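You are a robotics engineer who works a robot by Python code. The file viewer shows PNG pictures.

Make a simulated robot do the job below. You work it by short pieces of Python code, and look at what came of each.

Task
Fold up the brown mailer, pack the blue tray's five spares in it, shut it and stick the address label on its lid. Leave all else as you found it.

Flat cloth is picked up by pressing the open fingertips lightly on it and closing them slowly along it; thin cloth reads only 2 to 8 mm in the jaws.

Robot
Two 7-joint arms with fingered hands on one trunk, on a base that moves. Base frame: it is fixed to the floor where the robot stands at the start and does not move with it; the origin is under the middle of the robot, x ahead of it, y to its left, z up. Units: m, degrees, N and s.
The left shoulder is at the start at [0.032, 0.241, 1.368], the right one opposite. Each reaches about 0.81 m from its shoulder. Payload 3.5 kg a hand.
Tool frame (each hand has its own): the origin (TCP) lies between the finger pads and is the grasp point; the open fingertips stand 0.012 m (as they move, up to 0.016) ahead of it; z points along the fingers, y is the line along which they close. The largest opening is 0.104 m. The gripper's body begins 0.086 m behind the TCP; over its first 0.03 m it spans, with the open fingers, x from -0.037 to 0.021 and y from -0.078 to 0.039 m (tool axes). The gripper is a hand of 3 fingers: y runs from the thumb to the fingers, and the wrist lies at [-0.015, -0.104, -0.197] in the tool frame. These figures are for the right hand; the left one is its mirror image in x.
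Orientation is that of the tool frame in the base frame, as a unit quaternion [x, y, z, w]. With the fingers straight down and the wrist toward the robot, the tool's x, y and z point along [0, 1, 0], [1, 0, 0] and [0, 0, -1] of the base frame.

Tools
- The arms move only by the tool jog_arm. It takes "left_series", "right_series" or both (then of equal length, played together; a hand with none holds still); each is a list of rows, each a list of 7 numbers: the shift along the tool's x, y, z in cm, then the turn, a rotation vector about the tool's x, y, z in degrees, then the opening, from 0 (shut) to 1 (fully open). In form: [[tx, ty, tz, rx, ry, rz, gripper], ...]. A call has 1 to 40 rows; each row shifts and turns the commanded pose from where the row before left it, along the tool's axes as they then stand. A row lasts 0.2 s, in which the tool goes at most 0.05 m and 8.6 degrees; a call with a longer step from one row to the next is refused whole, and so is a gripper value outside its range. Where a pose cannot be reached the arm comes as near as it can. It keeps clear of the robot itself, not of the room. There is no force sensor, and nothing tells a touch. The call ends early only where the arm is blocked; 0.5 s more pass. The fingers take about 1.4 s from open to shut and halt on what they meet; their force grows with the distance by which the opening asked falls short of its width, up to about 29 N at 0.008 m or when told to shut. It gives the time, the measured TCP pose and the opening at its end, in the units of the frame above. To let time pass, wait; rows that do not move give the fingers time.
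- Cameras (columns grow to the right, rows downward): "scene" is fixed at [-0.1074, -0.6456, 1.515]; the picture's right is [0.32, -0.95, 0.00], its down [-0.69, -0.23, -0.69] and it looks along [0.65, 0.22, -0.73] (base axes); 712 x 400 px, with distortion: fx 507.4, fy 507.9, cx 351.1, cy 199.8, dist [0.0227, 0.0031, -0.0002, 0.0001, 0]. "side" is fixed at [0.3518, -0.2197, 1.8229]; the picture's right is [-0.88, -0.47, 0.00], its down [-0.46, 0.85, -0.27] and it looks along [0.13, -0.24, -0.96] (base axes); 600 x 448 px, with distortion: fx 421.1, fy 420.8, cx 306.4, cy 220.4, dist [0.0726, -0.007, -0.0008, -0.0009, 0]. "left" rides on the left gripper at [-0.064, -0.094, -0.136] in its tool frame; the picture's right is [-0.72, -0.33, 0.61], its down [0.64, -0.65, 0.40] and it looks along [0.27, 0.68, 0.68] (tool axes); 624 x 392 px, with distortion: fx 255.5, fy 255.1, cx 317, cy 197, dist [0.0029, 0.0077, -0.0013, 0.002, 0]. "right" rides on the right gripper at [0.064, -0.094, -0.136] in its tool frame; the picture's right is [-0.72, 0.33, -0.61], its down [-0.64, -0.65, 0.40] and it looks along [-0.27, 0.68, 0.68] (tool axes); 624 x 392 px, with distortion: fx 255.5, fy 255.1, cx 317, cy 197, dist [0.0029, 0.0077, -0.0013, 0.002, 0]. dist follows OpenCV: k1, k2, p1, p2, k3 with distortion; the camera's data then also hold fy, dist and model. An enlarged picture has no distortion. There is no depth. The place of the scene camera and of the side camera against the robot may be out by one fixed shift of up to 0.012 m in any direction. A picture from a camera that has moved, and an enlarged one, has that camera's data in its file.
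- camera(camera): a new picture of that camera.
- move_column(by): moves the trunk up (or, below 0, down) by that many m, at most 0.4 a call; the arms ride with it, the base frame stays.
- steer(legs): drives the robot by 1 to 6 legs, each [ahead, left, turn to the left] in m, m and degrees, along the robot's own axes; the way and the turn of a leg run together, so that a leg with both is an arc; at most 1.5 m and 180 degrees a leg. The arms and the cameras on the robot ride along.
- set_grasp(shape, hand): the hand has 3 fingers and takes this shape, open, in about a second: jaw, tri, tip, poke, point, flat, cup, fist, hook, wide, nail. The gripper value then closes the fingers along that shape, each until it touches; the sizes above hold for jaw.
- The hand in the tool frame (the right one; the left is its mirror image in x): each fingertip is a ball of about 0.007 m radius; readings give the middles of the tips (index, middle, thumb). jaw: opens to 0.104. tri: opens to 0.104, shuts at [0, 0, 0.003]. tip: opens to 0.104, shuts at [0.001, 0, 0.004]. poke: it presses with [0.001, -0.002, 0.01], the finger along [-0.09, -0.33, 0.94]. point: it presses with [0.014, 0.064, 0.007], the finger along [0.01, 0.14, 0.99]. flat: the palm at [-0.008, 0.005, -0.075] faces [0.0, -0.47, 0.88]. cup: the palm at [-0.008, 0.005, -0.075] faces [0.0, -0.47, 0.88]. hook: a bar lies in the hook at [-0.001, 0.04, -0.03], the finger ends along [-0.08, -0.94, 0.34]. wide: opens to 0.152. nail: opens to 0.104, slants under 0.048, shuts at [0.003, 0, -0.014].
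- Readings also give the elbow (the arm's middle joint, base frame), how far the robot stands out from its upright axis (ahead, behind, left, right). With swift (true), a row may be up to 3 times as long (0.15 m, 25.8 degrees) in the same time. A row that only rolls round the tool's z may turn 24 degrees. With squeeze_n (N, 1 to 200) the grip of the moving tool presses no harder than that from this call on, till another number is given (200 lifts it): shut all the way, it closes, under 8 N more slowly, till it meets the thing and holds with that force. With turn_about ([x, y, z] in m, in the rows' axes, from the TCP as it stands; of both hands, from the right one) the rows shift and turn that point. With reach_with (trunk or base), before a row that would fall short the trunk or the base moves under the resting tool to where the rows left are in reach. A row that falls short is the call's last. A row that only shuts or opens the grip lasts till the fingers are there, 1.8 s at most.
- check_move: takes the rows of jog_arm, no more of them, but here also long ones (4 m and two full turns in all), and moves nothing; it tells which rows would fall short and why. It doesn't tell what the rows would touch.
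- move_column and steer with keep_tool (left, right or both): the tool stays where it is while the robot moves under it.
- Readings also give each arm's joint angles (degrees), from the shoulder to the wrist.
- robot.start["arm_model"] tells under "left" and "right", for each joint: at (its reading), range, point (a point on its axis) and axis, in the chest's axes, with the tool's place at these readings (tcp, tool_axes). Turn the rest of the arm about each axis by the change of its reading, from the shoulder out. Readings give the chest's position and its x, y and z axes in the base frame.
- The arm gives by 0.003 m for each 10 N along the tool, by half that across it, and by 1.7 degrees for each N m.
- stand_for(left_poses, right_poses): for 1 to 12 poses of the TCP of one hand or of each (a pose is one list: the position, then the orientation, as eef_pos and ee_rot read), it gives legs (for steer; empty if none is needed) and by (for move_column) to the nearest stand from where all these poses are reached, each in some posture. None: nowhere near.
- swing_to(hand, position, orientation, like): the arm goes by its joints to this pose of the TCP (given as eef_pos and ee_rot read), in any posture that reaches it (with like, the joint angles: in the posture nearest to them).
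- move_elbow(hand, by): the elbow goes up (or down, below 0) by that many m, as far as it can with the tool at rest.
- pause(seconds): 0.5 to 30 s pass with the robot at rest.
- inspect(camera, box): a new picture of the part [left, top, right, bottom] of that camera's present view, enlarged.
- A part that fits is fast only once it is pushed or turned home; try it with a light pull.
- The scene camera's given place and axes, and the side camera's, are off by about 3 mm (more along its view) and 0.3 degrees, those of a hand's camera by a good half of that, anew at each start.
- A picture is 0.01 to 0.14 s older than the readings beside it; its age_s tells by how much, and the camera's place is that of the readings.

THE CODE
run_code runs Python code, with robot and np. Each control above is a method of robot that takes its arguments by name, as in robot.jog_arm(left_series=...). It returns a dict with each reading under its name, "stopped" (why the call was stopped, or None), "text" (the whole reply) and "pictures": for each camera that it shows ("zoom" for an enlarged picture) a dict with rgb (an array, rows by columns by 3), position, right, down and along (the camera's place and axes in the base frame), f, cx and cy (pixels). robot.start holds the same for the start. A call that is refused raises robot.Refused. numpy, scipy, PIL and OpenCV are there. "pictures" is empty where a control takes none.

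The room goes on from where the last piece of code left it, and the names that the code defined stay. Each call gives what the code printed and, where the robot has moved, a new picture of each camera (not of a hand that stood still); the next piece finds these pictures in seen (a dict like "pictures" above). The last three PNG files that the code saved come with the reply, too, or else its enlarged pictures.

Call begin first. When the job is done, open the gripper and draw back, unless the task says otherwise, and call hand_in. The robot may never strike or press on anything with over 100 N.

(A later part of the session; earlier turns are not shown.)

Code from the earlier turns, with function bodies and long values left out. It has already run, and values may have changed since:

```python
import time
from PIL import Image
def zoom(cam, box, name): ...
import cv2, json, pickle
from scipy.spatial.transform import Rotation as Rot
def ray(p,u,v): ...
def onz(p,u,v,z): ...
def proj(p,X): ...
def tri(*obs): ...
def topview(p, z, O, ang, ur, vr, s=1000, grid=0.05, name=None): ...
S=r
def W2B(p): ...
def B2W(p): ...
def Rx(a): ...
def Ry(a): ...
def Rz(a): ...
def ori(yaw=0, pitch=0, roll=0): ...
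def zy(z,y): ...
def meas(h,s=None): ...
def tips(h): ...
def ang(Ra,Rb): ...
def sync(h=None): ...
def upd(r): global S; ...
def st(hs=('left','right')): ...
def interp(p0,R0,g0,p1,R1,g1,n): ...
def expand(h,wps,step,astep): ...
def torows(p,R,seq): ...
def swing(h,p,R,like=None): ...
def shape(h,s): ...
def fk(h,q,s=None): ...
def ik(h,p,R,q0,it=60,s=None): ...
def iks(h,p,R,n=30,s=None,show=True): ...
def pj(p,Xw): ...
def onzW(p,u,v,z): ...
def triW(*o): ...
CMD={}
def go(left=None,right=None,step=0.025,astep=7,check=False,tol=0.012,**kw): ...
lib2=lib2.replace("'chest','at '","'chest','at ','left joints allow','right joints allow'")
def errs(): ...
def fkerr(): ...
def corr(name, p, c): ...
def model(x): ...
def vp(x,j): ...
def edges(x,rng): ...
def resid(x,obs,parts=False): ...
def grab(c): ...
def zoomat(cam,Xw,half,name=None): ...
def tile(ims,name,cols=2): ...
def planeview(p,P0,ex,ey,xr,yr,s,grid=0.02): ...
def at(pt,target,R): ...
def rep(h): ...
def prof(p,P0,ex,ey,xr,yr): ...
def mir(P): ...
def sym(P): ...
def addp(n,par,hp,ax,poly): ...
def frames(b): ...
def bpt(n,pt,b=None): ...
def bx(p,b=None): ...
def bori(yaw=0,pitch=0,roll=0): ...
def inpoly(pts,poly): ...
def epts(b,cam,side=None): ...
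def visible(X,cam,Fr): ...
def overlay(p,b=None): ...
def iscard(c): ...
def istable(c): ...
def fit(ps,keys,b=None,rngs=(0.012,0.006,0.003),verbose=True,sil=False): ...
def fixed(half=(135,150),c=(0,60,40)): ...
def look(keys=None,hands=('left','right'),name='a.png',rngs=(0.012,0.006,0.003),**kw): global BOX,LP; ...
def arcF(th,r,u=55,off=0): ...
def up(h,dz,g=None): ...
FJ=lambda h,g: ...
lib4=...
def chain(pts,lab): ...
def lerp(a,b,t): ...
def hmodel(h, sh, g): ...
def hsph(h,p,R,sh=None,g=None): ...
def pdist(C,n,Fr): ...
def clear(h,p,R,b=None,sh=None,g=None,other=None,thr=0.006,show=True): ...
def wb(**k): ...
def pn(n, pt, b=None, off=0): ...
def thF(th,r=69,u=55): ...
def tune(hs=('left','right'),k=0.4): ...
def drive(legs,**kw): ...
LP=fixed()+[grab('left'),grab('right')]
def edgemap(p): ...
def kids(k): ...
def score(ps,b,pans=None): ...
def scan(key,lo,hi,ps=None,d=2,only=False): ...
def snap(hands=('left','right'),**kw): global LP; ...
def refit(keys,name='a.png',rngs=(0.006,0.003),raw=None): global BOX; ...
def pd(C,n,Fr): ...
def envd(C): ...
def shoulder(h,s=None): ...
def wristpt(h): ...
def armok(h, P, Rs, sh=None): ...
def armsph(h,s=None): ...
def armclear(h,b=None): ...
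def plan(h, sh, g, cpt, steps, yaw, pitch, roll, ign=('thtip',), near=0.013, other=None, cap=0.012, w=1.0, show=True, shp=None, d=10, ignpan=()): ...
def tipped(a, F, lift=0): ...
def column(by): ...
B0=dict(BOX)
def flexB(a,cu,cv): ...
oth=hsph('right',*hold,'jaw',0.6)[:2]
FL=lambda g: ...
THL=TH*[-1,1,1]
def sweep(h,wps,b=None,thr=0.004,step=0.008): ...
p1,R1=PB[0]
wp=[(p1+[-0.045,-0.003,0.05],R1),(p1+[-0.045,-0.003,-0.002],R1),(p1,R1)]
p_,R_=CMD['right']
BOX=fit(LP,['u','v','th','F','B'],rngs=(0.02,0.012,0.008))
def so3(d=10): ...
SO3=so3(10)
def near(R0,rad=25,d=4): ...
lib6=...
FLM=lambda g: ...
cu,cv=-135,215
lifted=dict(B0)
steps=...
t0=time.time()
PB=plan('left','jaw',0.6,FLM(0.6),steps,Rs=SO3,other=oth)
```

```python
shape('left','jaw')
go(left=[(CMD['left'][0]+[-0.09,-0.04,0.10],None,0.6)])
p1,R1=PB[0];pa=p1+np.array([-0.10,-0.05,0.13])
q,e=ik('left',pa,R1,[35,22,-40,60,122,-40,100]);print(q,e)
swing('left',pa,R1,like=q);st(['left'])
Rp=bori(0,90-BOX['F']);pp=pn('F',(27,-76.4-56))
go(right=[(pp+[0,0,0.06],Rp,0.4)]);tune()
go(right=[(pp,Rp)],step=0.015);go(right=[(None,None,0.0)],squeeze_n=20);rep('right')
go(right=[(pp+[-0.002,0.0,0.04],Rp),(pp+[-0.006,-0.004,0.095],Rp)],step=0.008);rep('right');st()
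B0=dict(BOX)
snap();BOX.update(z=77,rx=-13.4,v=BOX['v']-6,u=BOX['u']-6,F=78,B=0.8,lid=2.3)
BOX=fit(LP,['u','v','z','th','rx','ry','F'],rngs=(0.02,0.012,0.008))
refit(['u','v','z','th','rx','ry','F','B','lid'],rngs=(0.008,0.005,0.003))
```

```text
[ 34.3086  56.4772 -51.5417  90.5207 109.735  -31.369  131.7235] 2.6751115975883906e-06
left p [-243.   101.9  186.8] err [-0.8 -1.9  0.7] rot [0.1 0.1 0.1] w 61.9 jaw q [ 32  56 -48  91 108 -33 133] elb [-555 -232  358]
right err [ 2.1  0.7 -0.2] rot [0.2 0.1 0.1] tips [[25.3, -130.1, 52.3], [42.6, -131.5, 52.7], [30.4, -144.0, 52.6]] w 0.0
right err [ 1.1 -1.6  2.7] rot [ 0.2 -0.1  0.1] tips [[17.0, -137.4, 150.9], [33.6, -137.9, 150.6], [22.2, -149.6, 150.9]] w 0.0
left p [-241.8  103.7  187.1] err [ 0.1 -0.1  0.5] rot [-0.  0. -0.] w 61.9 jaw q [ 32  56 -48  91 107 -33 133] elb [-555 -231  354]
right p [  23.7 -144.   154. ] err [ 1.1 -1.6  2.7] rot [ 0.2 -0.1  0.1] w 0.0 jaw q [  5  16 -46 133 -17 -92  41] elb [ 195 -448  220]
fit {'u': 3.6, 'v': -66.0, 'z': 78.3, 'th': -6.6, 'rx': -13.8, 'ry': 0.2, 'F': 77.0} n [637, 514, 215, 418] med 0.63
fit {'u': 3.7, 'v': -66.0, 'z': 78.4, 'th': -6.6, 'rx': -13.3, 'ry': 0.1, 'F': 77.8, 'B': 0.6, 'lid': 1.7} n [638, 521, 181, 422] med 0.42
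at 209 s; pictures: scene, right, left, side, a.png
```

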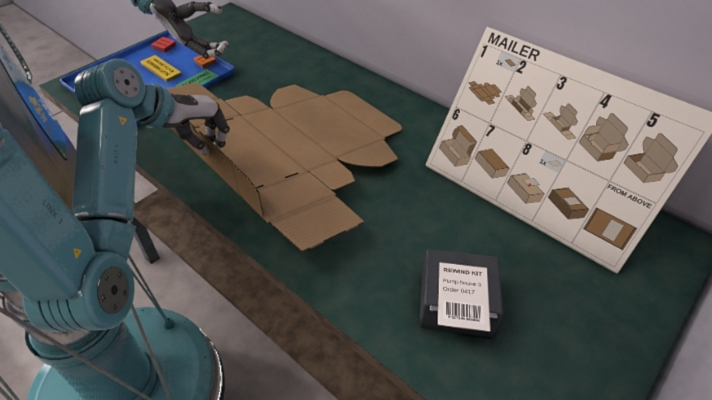

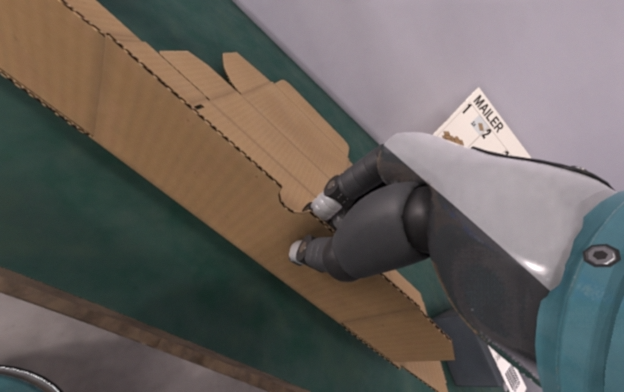

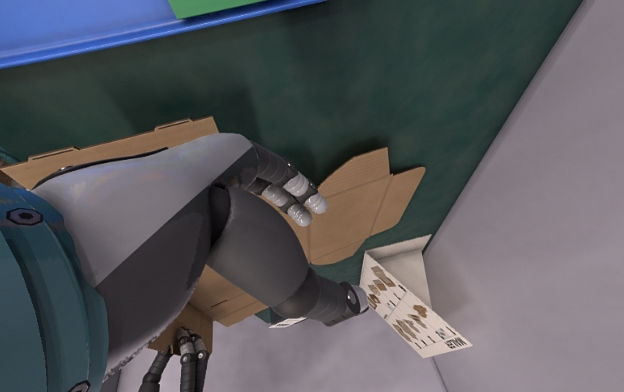

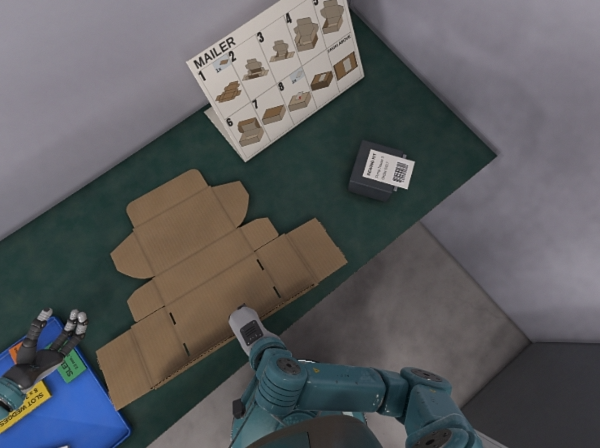

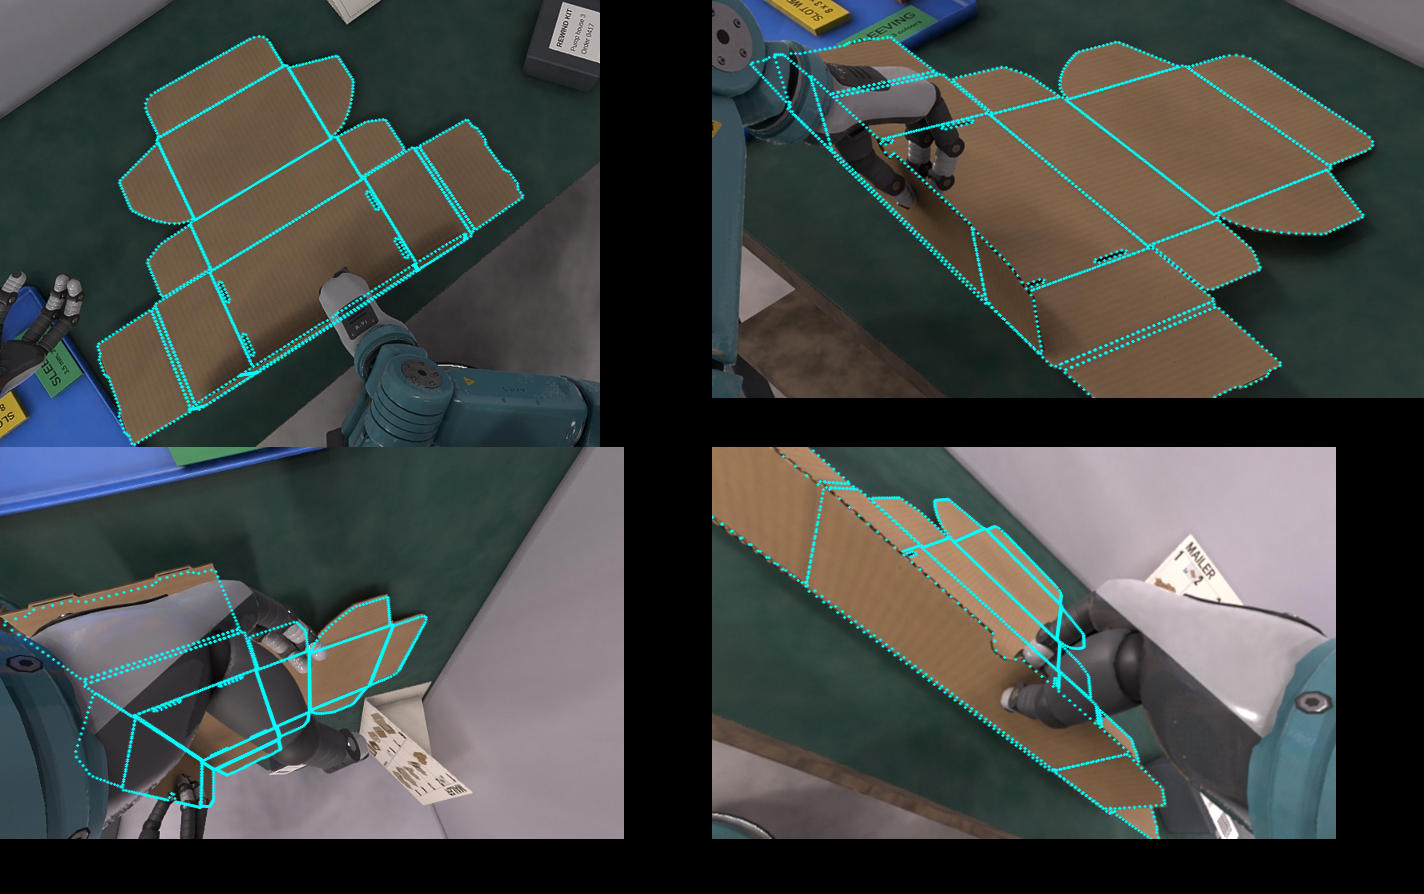

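```python
refit(['u','v','z','th','rx','ry','F','B','lid','SL','SR'],name='x.png',rngs=(0.008,0.005,0.003))
cu,cv=-138,213
steps=[(dict(BOX),pn('WL',(cu,cv),None,-12))]
P0=plan('left','jaw',0.6,FLM(0.6),steps,Rs=near(PB[0][1],24,3))
p1,R1=P0[0]
for dv in (-0.02,0,0.02):
    wp=[(p1+[-0.07,dv,0.07],R1),(p1+[-0.065,dv,0.0],R1),(p1,R1)]
    sweep('left',wp,thr=0.008);go(left=wp,check=True)
```

```text
fit {'u': 3.6, 'v': -66.0, 'z': 78.4, 'th': -6.7, 'rx': -13.3, 'ry': 0.2, 'F': 78.0, 'B': 0.4, 'lid': 1.8, 'SL': -0.6, 'SR': 0.4} n [638, 519, 181, 422] med 0.42
[ 0.92  0.37  0.09  0.05  0.12 -0.99] viol 0.0 arm 10 [-110.  154.   22.] [('WL', 'ixtip', 0.4)]
sweep {('WL', 'ix'): (0.4, [-116, 151, 59]), ('WL', 'md'): (4.7, [-116, 151, 59])}
every row is in reach
left fingertips at the last pose, as now bent (base frame): [[0.792, -0.174, 0.784], [0.775, -0.173, 0.783], [0.78, -0.166, 0.86]]
sweep {('WL', 'ix'): (0.4, [-116, 151, 59]), ('WL', 'md'): (4.7, [-116, 151, 59])}
every row is in reach
left fingertips at the last pose, as now bent (base frame): [[0.793, -0.174, 0.784], [0.776, -0.173, 0.783], [0.78, -0.166, 0.86]]
sweep {('WL', 'ix'): (-0.8, [-152, 162, 59]), ('WL', 'md'): (3.5, [-152, 162, 59])}
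every row is in reach
left fingertips at the last pose, as now bent (base frame): [[0.792, -0.174, 0.784], [0.775, -0.173, 0.783], [0.779, -0.166, 0.86]]
at 209 s; pictures: scene, side, x.png
```

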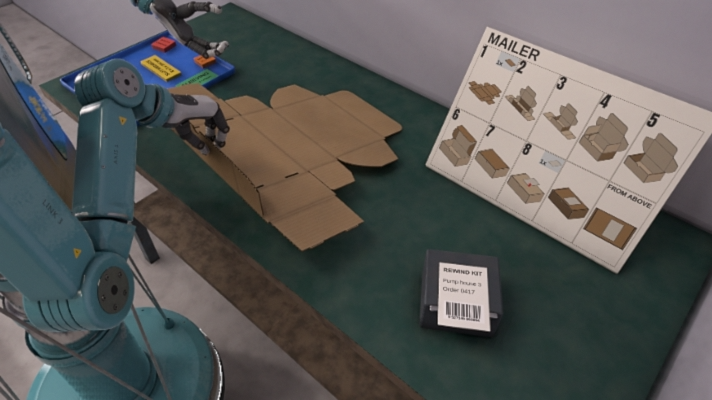

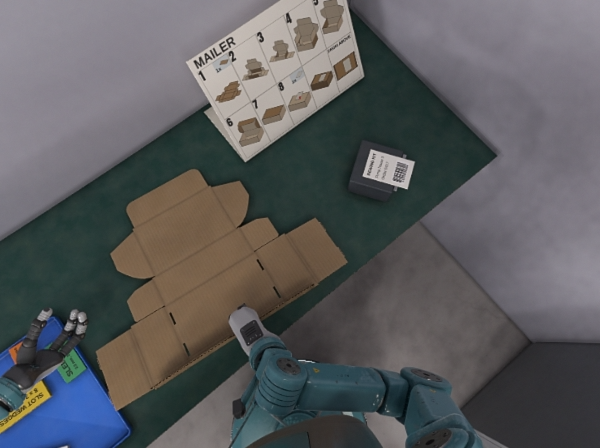

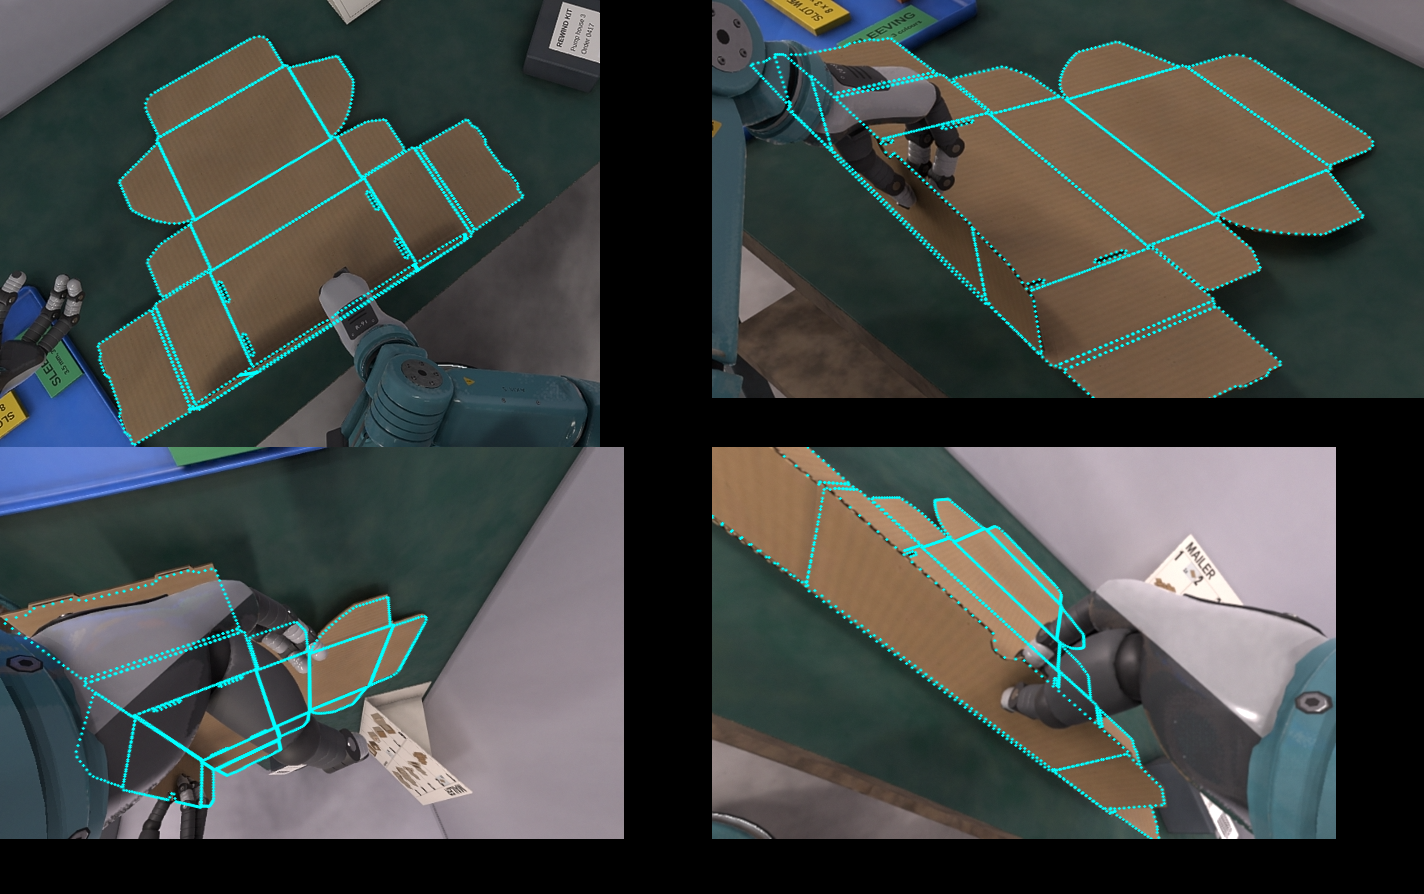

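```python
p1=p1+[0,0,-0.003]
go(left=[(p1+[-0.07,-0.015,0.07],R1)],step=0.02);tune('left')
go(left=[(p1+[-0.065,-0.015,0.0],R1)],step=0.012);rep('left');st(['left'])
a=grab('left')
go(left=[(p1,R1)],step=0.008);rep('left');st(['left'])
snap();refit(['u','v','z','th','rx','ry','F','B','lid'],rngs=(0.008,0.005,0.003));tile([overlay(a),zoomat('scene',tips('left')[0],60)],'b.png')
```

```text
left err [-0.4  1.2  5.8] rot [-0.4  0.6  0.1] tips [[-178.3, 148.7, 25.4], [-172.1, 132.0, 31.3], [-179.6, 134.7, 101.1]] w 0.0575
left p [-180.9  137.1   62.2] err [-0.4  1.2  5.8] rot [-0.4  0.6  0.1] w 57.5 jaw q [ 35  26 -41  48 110 -40  84] elb [-425 -197  285]
SHORT
left p [-120.2  157.5   66.6] err [-4.6  6.6 10.2] rot [-0.1  2.7  0.2] w 62.5 jaw q [ 42  17 -45  40 105 -36  88] elb [-377 -172  291]
Traceback (most recent call last):
  File "code49", line 6, in <module>
    go(left=[(p1,R1)],step=0.008);rep('left');st(['left'])
    ~~^^^^^^^^^^^^^^^^^^^^^^^^^^^
RuntimeError: move fell short
at 214 s; pictures: scene, left, side
```

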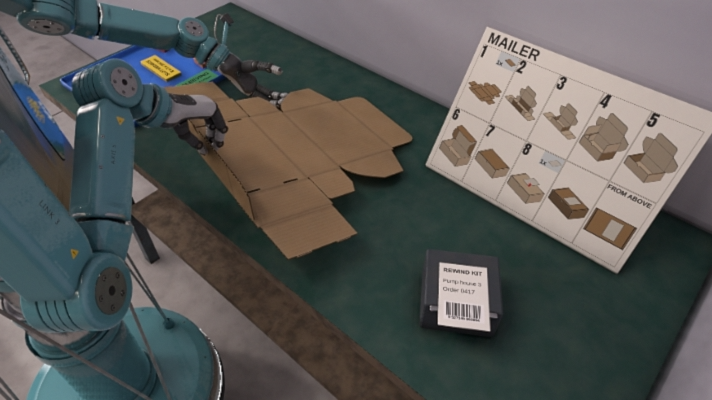

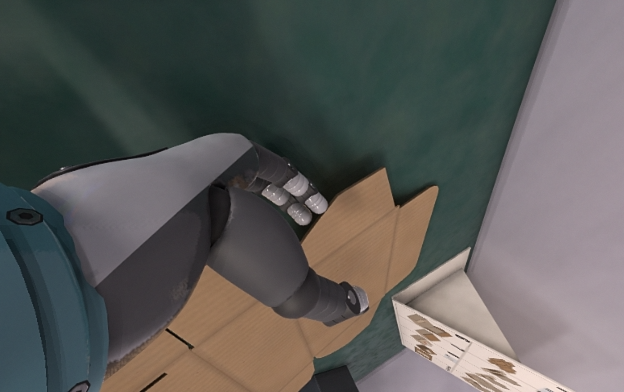

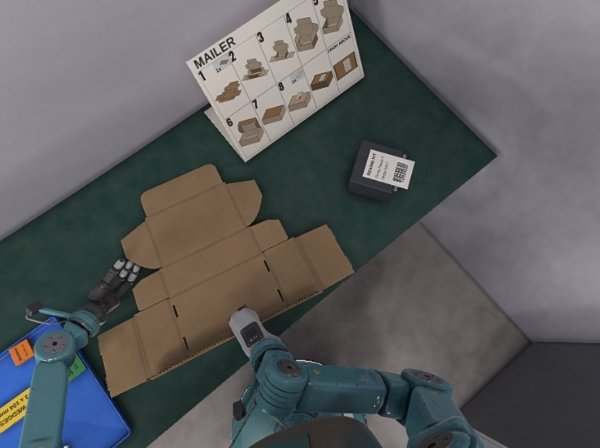

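```python
go(left=[(CMD['left'][0]+[-0.012,-0.008,0.015],None)],step=0.01,tol=0.03);st(['left']);sync('left')
print(np.round(tips('left')*1000,1))
snap();BOX.update(th=-15,u=15,v=-68)
BOX=fit(LP,['u','v','th'],rngs=(0.03,0.02,0.012))
refit(['u','v','z','th','rx','ry','F','B','lid'],rngs=(0.012,0.008,0.005,0.003))
p,R_=meas('left');z=zoomat('scene',p,62)
Image.fromarray(planeview(z,p,R_[:,2],-R_[:,1],(-0.2,0.04),(-0.09,0.12),3500,0.02)).save('b.png')
```

```text
left p [-127.2  143.1   71.5] err [  4.9  -6.4 -10.1] rot [ 0.1 -2.7 -0.2] w 65.2 jaw q [ 38  22 -47  49 109 -34  89] elb [-405 -188  287]
[[-124.3  155.    34.8]
 [-117.7  137.6   27.4]
 [-126.3  140.5  110.4]]
fit {'u': 13.3, 'v': -65.2, 'th': -12.1} n [638, 491, 205, 401] med 0.66
fit {'u': 13.1, 'v': -64.8, 'z': 78.5, 'th': -12.2, 'rx': -13.8, 'ry': 0.0, 'F': 76.2, 'B': 0.6, 'lid': 2.5} n [604, 499, 187, 414] med 0.42
at 215 s; pictures: scene, left, side, a.png, b.png
```

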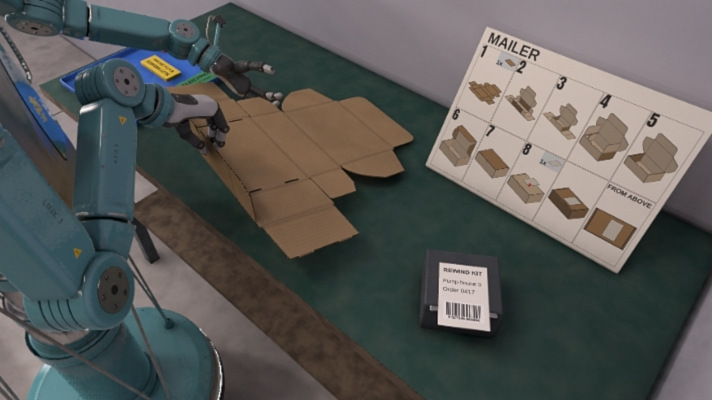

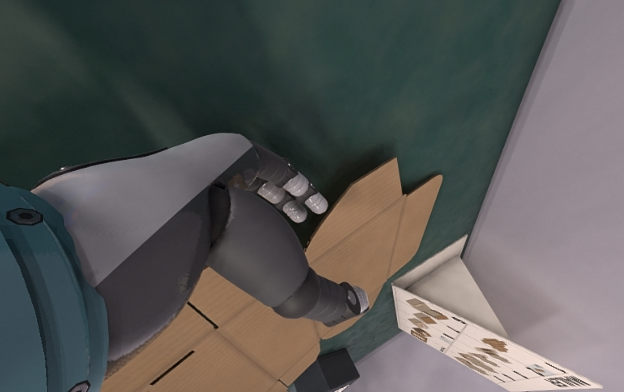

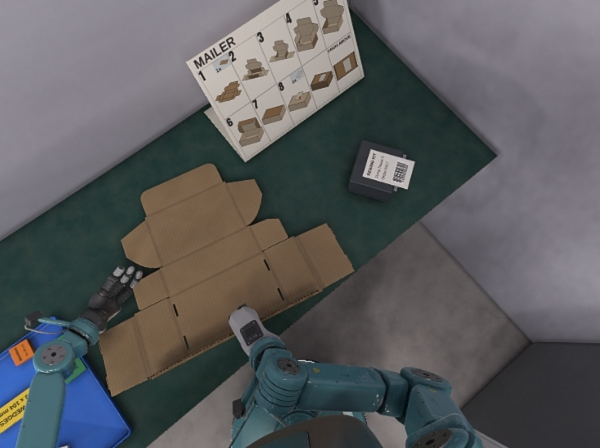

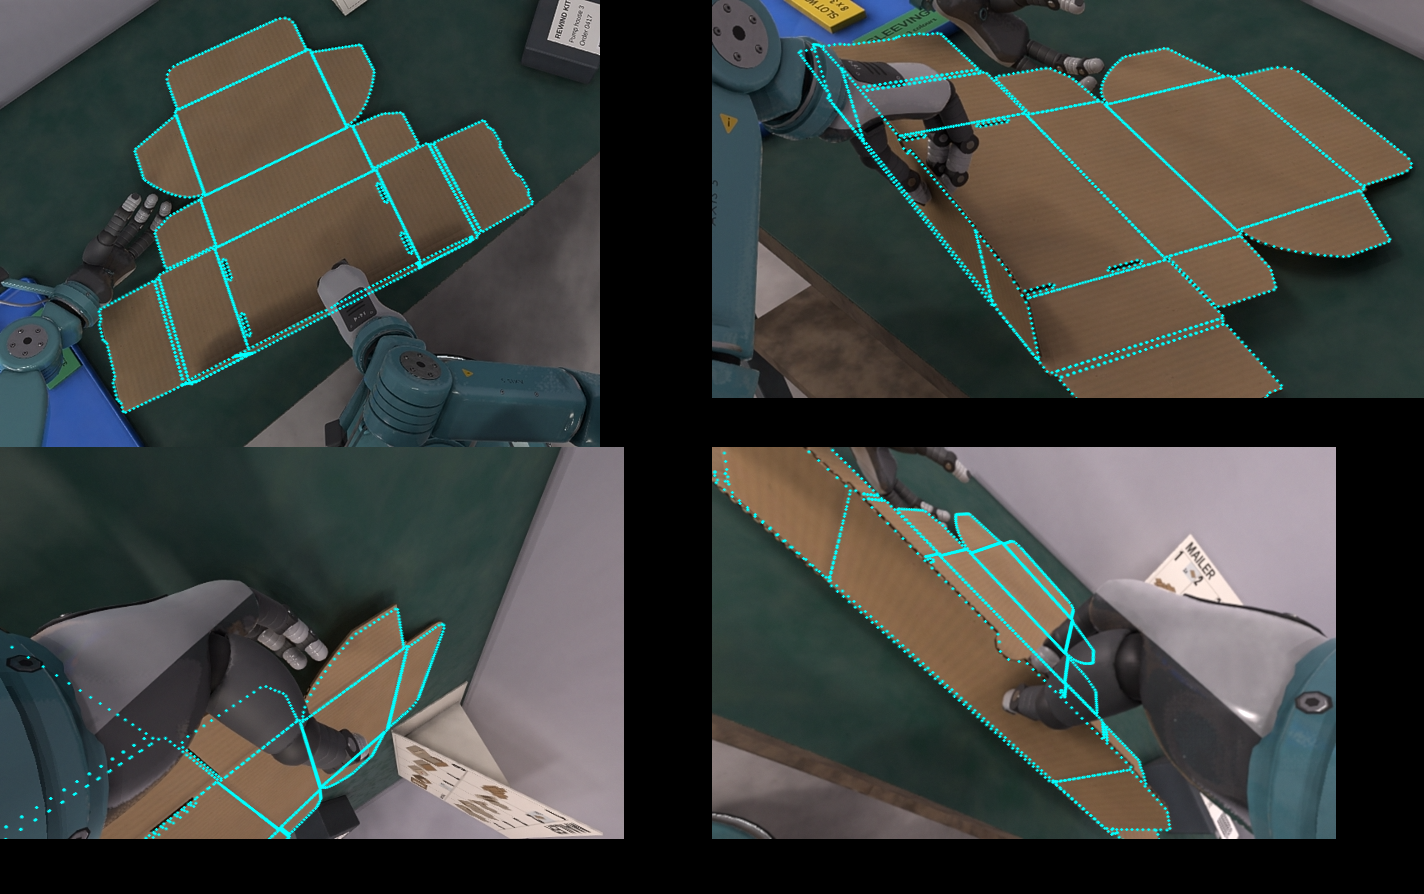

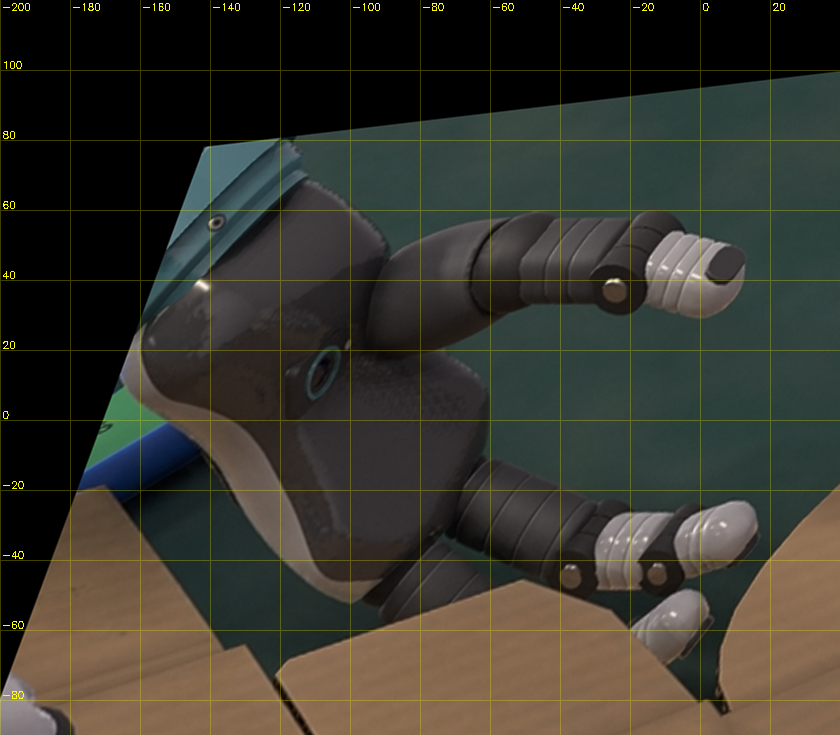

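```python
lib4=lib4.replace("MC=[(-14,29,77,9),(-12,29,33,8.5),(-10,1,33,8),(-9,-4,47,7)]","MC=[(-16,33,74,9),(-13,33,27,8.5),(-10,4,27,8),(-9,-4,47,7)]")
lib4=lib4.replace("md=[(a[0]-20+i,)+tuple(a[1:]) for i,a in enumerate(ix)] if sh=='jaw' else MC","md=lerp([(-16,33,74,9),(-14,42,28,8.5),(-12,27,4,8),(-11,13,-3,7)],[(-16,33,74,9),(-14,61,37,8.5),(-12,66,10,8),(-11,59,-4,7)],t) if sh=='jaw' else MC")
lib4=lib4.replace("md=[(-14,29,77,9),(-12,18,33,8.5),(-10,-8,42,8),(-10,-7,57,7)]","md=[(-16,33,74,9),(-13,21,27,8.5),(-10,-6,36,8),(-10,-7,57,7)]")
exec(lib4)
lib2=lib2.replace("            for h in seqs: sync(h)\n","            if extra or r.get('stopped'):\n                for h in seqs:\n                    if r.get('stopped') or any(h in e for e in extra): sync(h)\n");exec(lib2)
print(clear('left',p1+[0,0,0.0102],R1,thr=0.01,show=False))
go(left=[(CMD['left'][0]+[-0.06,0.0,0.06],None)],step=0.015);shape('left','tip');print(S['left_fingertips'])
p_,R_=CMD['right']
go(right=[(p_+[0.005,0,0.012],Rz(12)@R_,0.0)],step=0.004,astep=1.5,squeeze_n=29);rep('right');st(['right'])
snap();BOX.update(z=88,rx=-15,th=-6)
BOX=fit(LP,['u','v','th'],rngs=(0.04,0.02,0.012))
refit(['u','v','z','th','rx','ry','F','B','lid'],rngs=(0.012,0.008,0.005,0.003))
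```

```text
[('WL', 'ixtip', -3.2), ('WL', 'mdtip', 0.3), ('table', 'md1', 3.3)]
[[0.0003, 0.0573, 0.0028], [0.0087, -0.0024, -0.0452], [0.0006, -0.0593, 0.0013]]
right err [1.8 0.7 2.5] rot [ 0.2 -0.2 -0.2] tips [[22.7, -135.1, 161.8], [40.7, -133.6, 162.4], [30.1, -146.2, 162.6]] w 0.0
right p [  29.4 -141.7  165.8] err [1.8 0.7 2.5] rot [ 0.2 -0.2 -0.2] w 0.0 jaw q [  8  22 -44 137  -4 -88  33] elb [ 231 -440  229]
fit {'u': 3.7, 'v': -69.7, 'th': 0.2} n [625, 501, 208, 379] med 1.24
fit {'u': 2.2, 'v': -69.5, 'z': 87.9, 'th': -0.4, 'rx': -14.8, 'ry': -1.0, 'F': 78.2, 'B': 0.8, 'lid': 2.0} n [618, 499, 166, 404] med 0.45
at 220 s; pictures: scene, right, left, side, a.png
```

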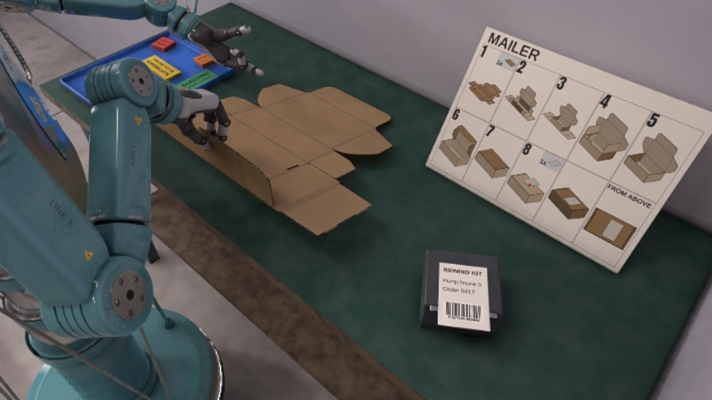

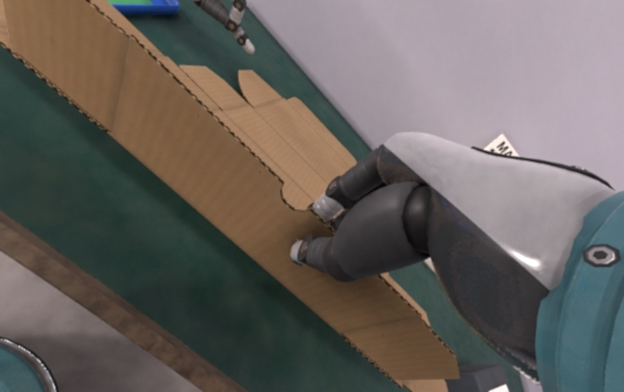

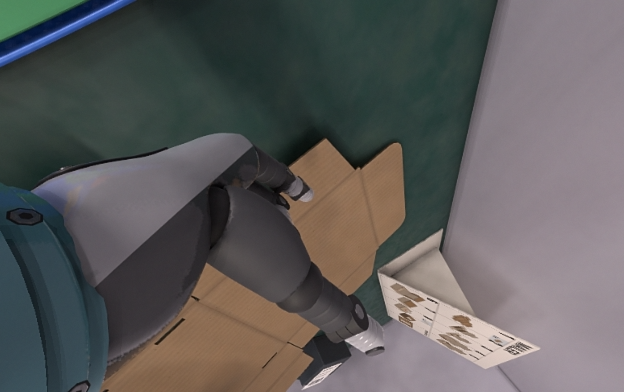

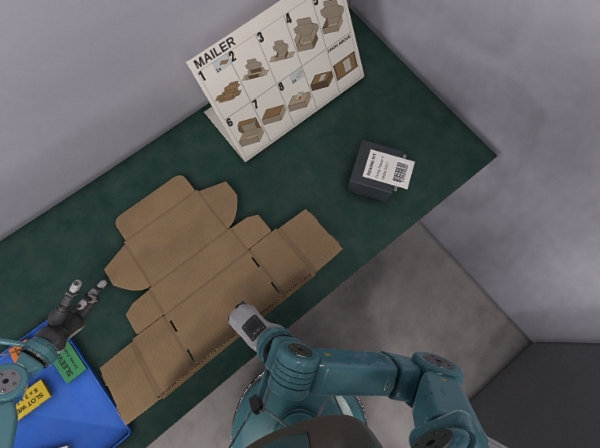

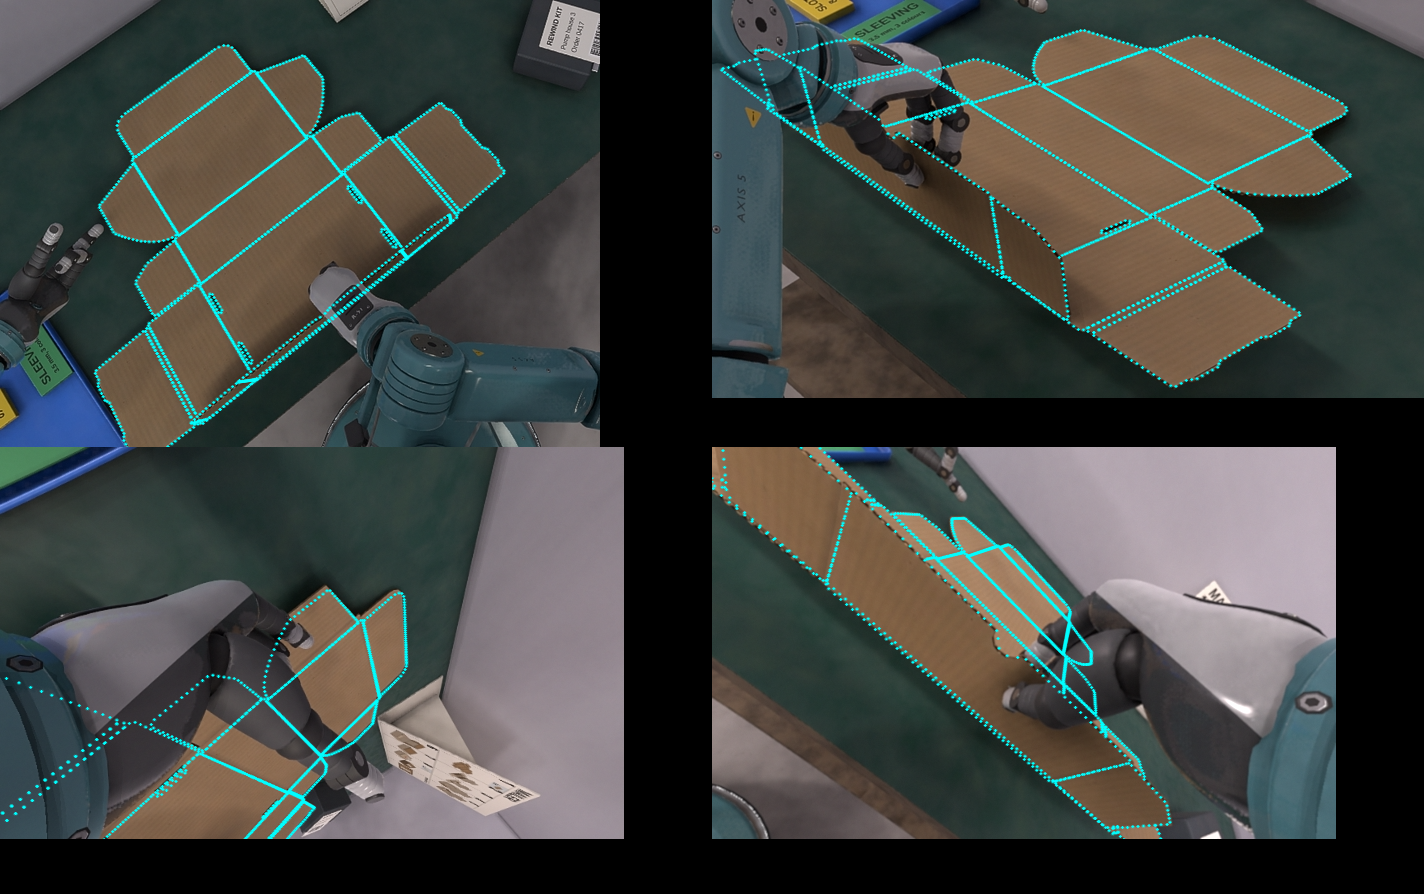

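```python
lib4=lib4.replace("def hsph(h,p,R,sh=None,g=None):","def hsph(h,p,R,sh=None,g=None):\n    pass").replace("    pass\n    c,r,l","    c,r,l")
lib4=lib4.replace("        md=lerp([(-16","        if sh!='jaw': ix=[(a[0]-2*i,)+tuple(a[1:]) for i,a in enumerate(ix)]\n        md=lerp([(-16");exec(lib4)
IXT=np.array([0,0.058,0.003])
cu,cv=-140,208
steps=[(dict(BOX),pn('WL',(cu,cv),None,-17))]
P0=plan('left','tip',1.0,IXT,steps,Rs=near(PB[0][1],30,3),cap=0.012)
p1,R1=P0[0];clear('left',p1,R1,thr=0.015)
for dv in (-0.02,0):
    wp=[(p1+[-0.07,dv,0.07],R1),(p1+[-0.06,dv,0.0],R1),(p1,R1)]
    sweep('left',wp,thr=0.01);go(left=wp,check=True)
```

```text
[ 0.9   0.38  0.21  0.11  0.27 -0.96] viol 0.0 arm 30 [-136.  129.   20.] []
[('eBL', 'md1', 10.2), ('IL', 'wrist0', 12.5), ('WL', 'ix1', 4.2), ('WL', 'md1', 6.3), ('table', 'ixtip', 13.2)]
sweep {('WL', 'ix'): (4.2, [-145, 112, 75]), ('eBL', 'md'): (9.6, [-152, 110, 75]), ('WL', 'md'): (6.3, [-145, 112, 75])}
every row is in reach
left fingertips at the last pose, as now bent (base frame): [[0.771, -0.139, 0.782], [0.75, -0.078, 0.828], [0.747, -0.114, 0.893]]
sweep {('WL', 'ix'): (4.2, [-145, 112, 75]), ('WL', 'md'): (6.3, [-145, 112, 75])}
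every row is in reach
left fingertips at the last pose, as now bent (base frame): [[0.771, -0.139, 0.782], [0.75, -0.078, 0.828], [0.747, -0.114, 0.893]]
at 220 s; pictures: scene, side
```

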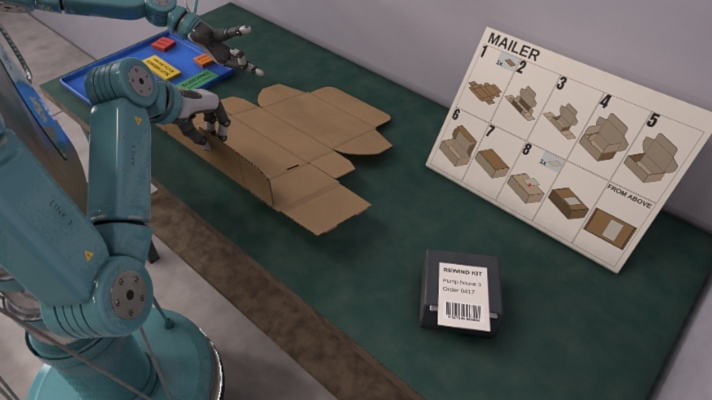

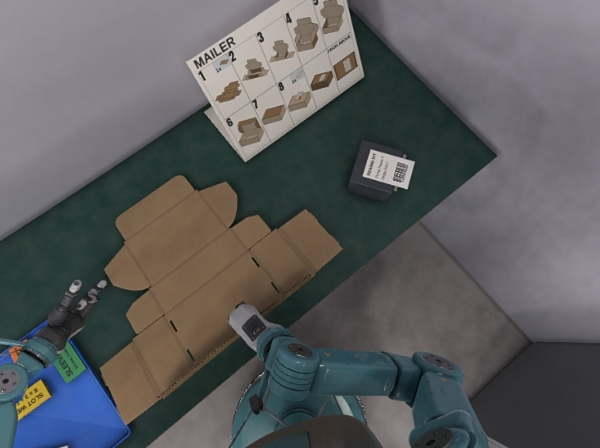

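```python
p1=p1+[0,0,-0.002]
go(left=[(p1+[-0.07,-0.01,0.07],R1)],step=0.02);tune('left')
go(left=[(p1+[-0.06,-0.01,0.025],R1)],step=0.012);rep('left');tune('left')
go(left=[(p1+[-0.06,-0.01,0.0],R1)],step=0.008);rep('left')
assert np.linalg.norm(meas('left')[0]-CMD['left'][0])<0.004
go(left=[(p1,R1)],step=0.008);rep('left');st(['left'])
snap();refit(['u','v','z','th','rx','ry','F','B','lid'],rngs=(0.008,0.005,0.003))
```

```text
left err [ 0.3 -0.6 -1.3] rot [ 0.1 -0.3  0.1] tips [[-195.6, 118.2, 42.0], [-243.6, 74.5, 88.0], [-209.8, 85.6, 153.0]] w 0.1013
left err [-2.6  0.6 -0.9] rot [-0.  -0.2  0. ] tips [[-198.6, 119.3, 17.3], [-246.5, 75.7, 63.4], [-212.7, 86.8, 128.5]] w 0.1013
left err [-3.  -0.3  0.1] rot [-0.1 -0.2  0. ] tips [[-139.0, 128.4, 18.3], [-186.8, 84.8, 64.5], [-152.9, 96.0, 129.5]] w 0.1013
left p [-147.9  112.    72.6] err [-3.  -0.3  0.1] rot [-0.1 -0.2  0. ] w 101.3 tip q [ 26  24 -37  58 116 -30  72] elb [-423 -236  259]
fit {'u': -0.2, 'v': -71.0, 'z': 87.9, 'th': 1.9, 'rx': -14.9, 'ry': -0.9, 'F': 78.0, 'B': 0.8, 'lid': 2.1} n [611, 494, 131, 408] med 0.45
at 226 s; pictures: scene, left, side, a.png
```

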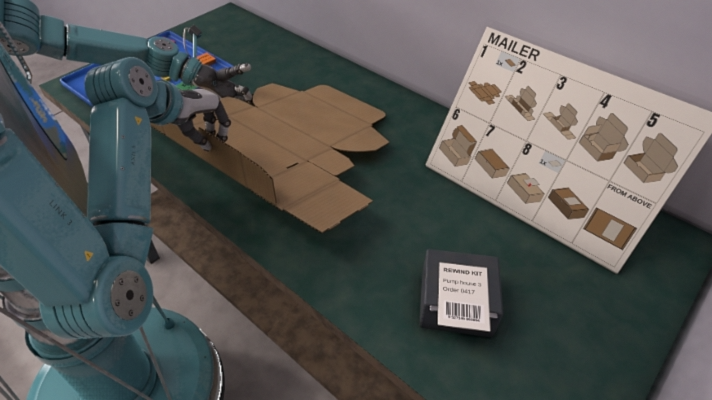

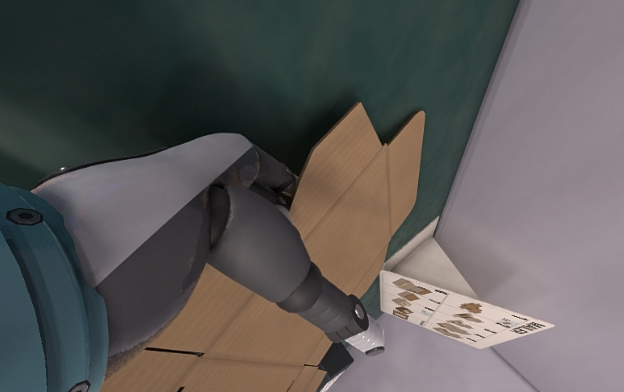

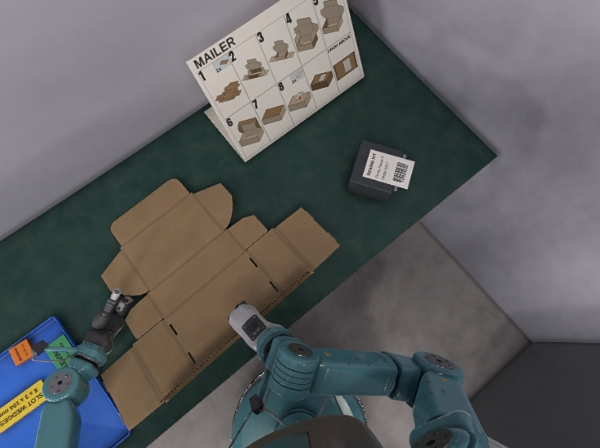

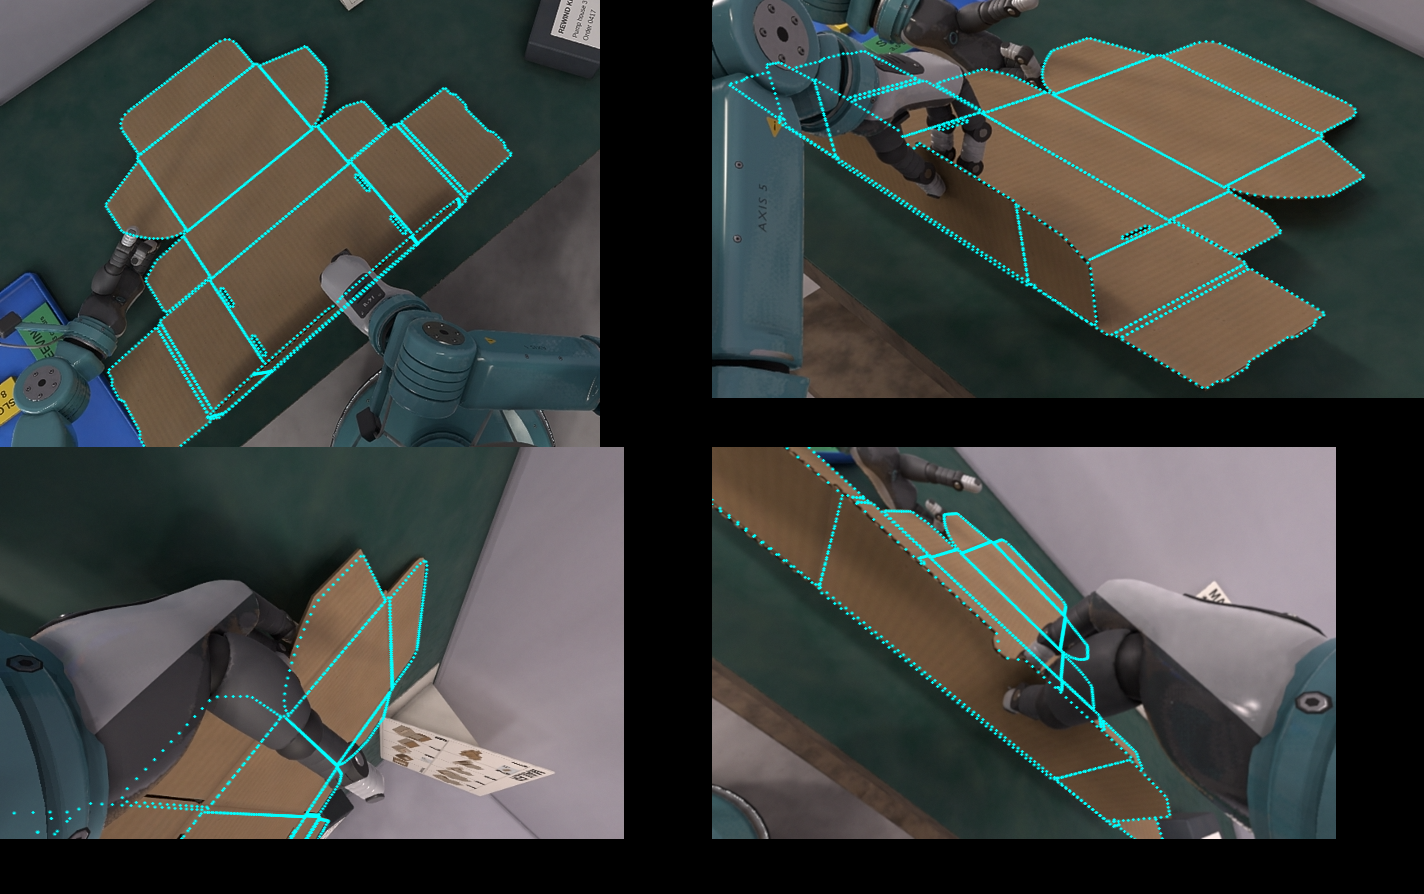

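```python
def hover(p,hs=('left','right')):
    im=np.ascontiguousarray(p['rgb'].copy())
    for h in hs:
        for t in tips(h):
            a=pj(p,t)[0];rr=0.007*p['f']/((W2B(t)-p['position'])@p['along'])
            if abs(a).max()<2000 and rr>0: cv2.circle(im,(int(a[0]*8),int(a[1]*8)),int(rr*8),(255,255,0),1,cv2.LINE_AA,3)
    return im
tile([hover(zoomat('side',tips('left')[2],50)),hover(zoomat('scene',tips('left')[2],59)),hover(zoomat('side',tips('right')[2],50)),hover(zoomat('scene',tips('right')[2],59))],'a.png')
```

```text
at 226 s; pictures: a.png
```

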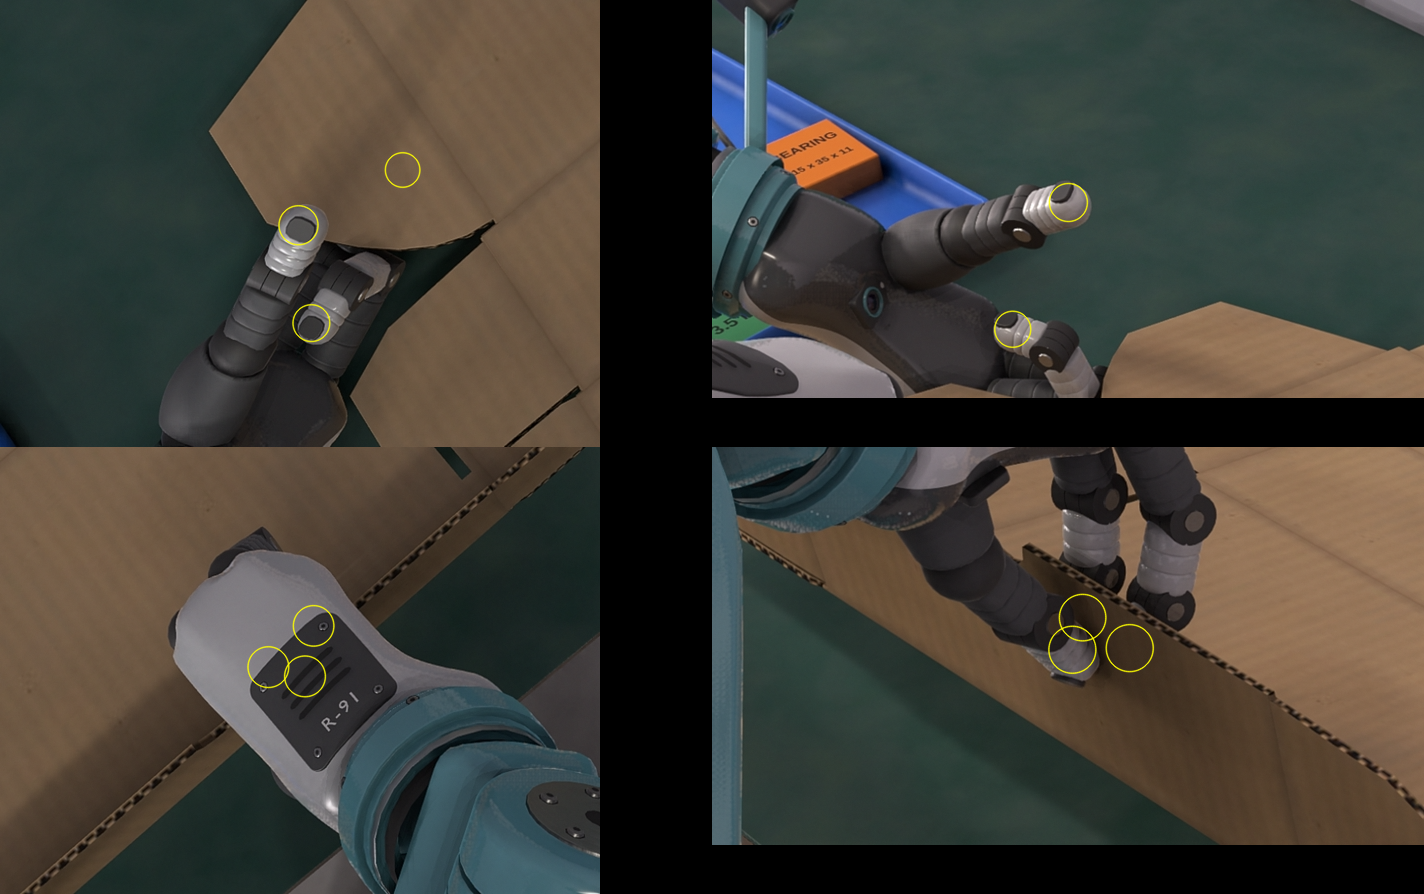

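```python
print(pn('floor',(27,-76.4))*1000)
go(left=[(CMD['left'][0]+[0.004,0.003,0.014],None)],step=0.005);rep('left')
p_,R_=CMD['right'];zc=pn('floor',(27,-76.4))[2]
go(right=[(p_+[0,0.001,-zc/2],Rz(-3)@R_),(p_+[0,0.002,-zc+0.001],Rz(-5)@R_)],step=0.008);rep('right');rep('left')
snap();BOX.update(z=0,rx=0,ry=0,v=-67,F=85,B=16,lid=0,tuck=0,SL=0,SR=0)
BOX=fit(LP,['u','v','th','F','B'],rngs=(0.02,0.012,0.008))
refit(['u','v','z','th','rx','ry','F','B','lid','WL'],rngs=(0.008,0.005,0.003))
```

```text
[  29.2778 -143.713   108.4821]
left err [-1.1 -0.6 -0. ] rot [-0.1 -0.2  0.2] tips [[-133.1, 131.1, 32.2], [-181.0, 87.0, 77.2], [-147.0, 98.7, 143.4]] w 0.1002
right err [ 0.5 -0.   1.3] rot [-0.2 -0.1  0.3] tips [[22.4, -135.4, 54.7], [40.8, -135.2, 54.7], [29.6, -145.5, 54.1]] w 0.0
left err [-0.9 -0.7  0.1] rot [ 0.  -0.1 -0. ] tips [[-133.8, 131.6, 31.6], [-181.0, 87.1, 77.3], [-146.9, 99.1, 143.9]] w 0.1009
fit {'u': -4.4, 'v': -55.7, 'th': 1.3, 'F': 82.3, 'B': 15.5} n [567, 244, 164, 257] med 2.44
fit {'u': -3.7, 'v': -58.2, 'z': 12.3, 'th': 1.6, 'rx': 7.9, 'ry': 1.7, 'F': 91.5, 'B': 0.7, 'lid': 1.3, 'WL': 26.1} n [595, 370, 206, 289] med 0.50
at 230 s; pictures: scene, right, left, side, a.png
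```

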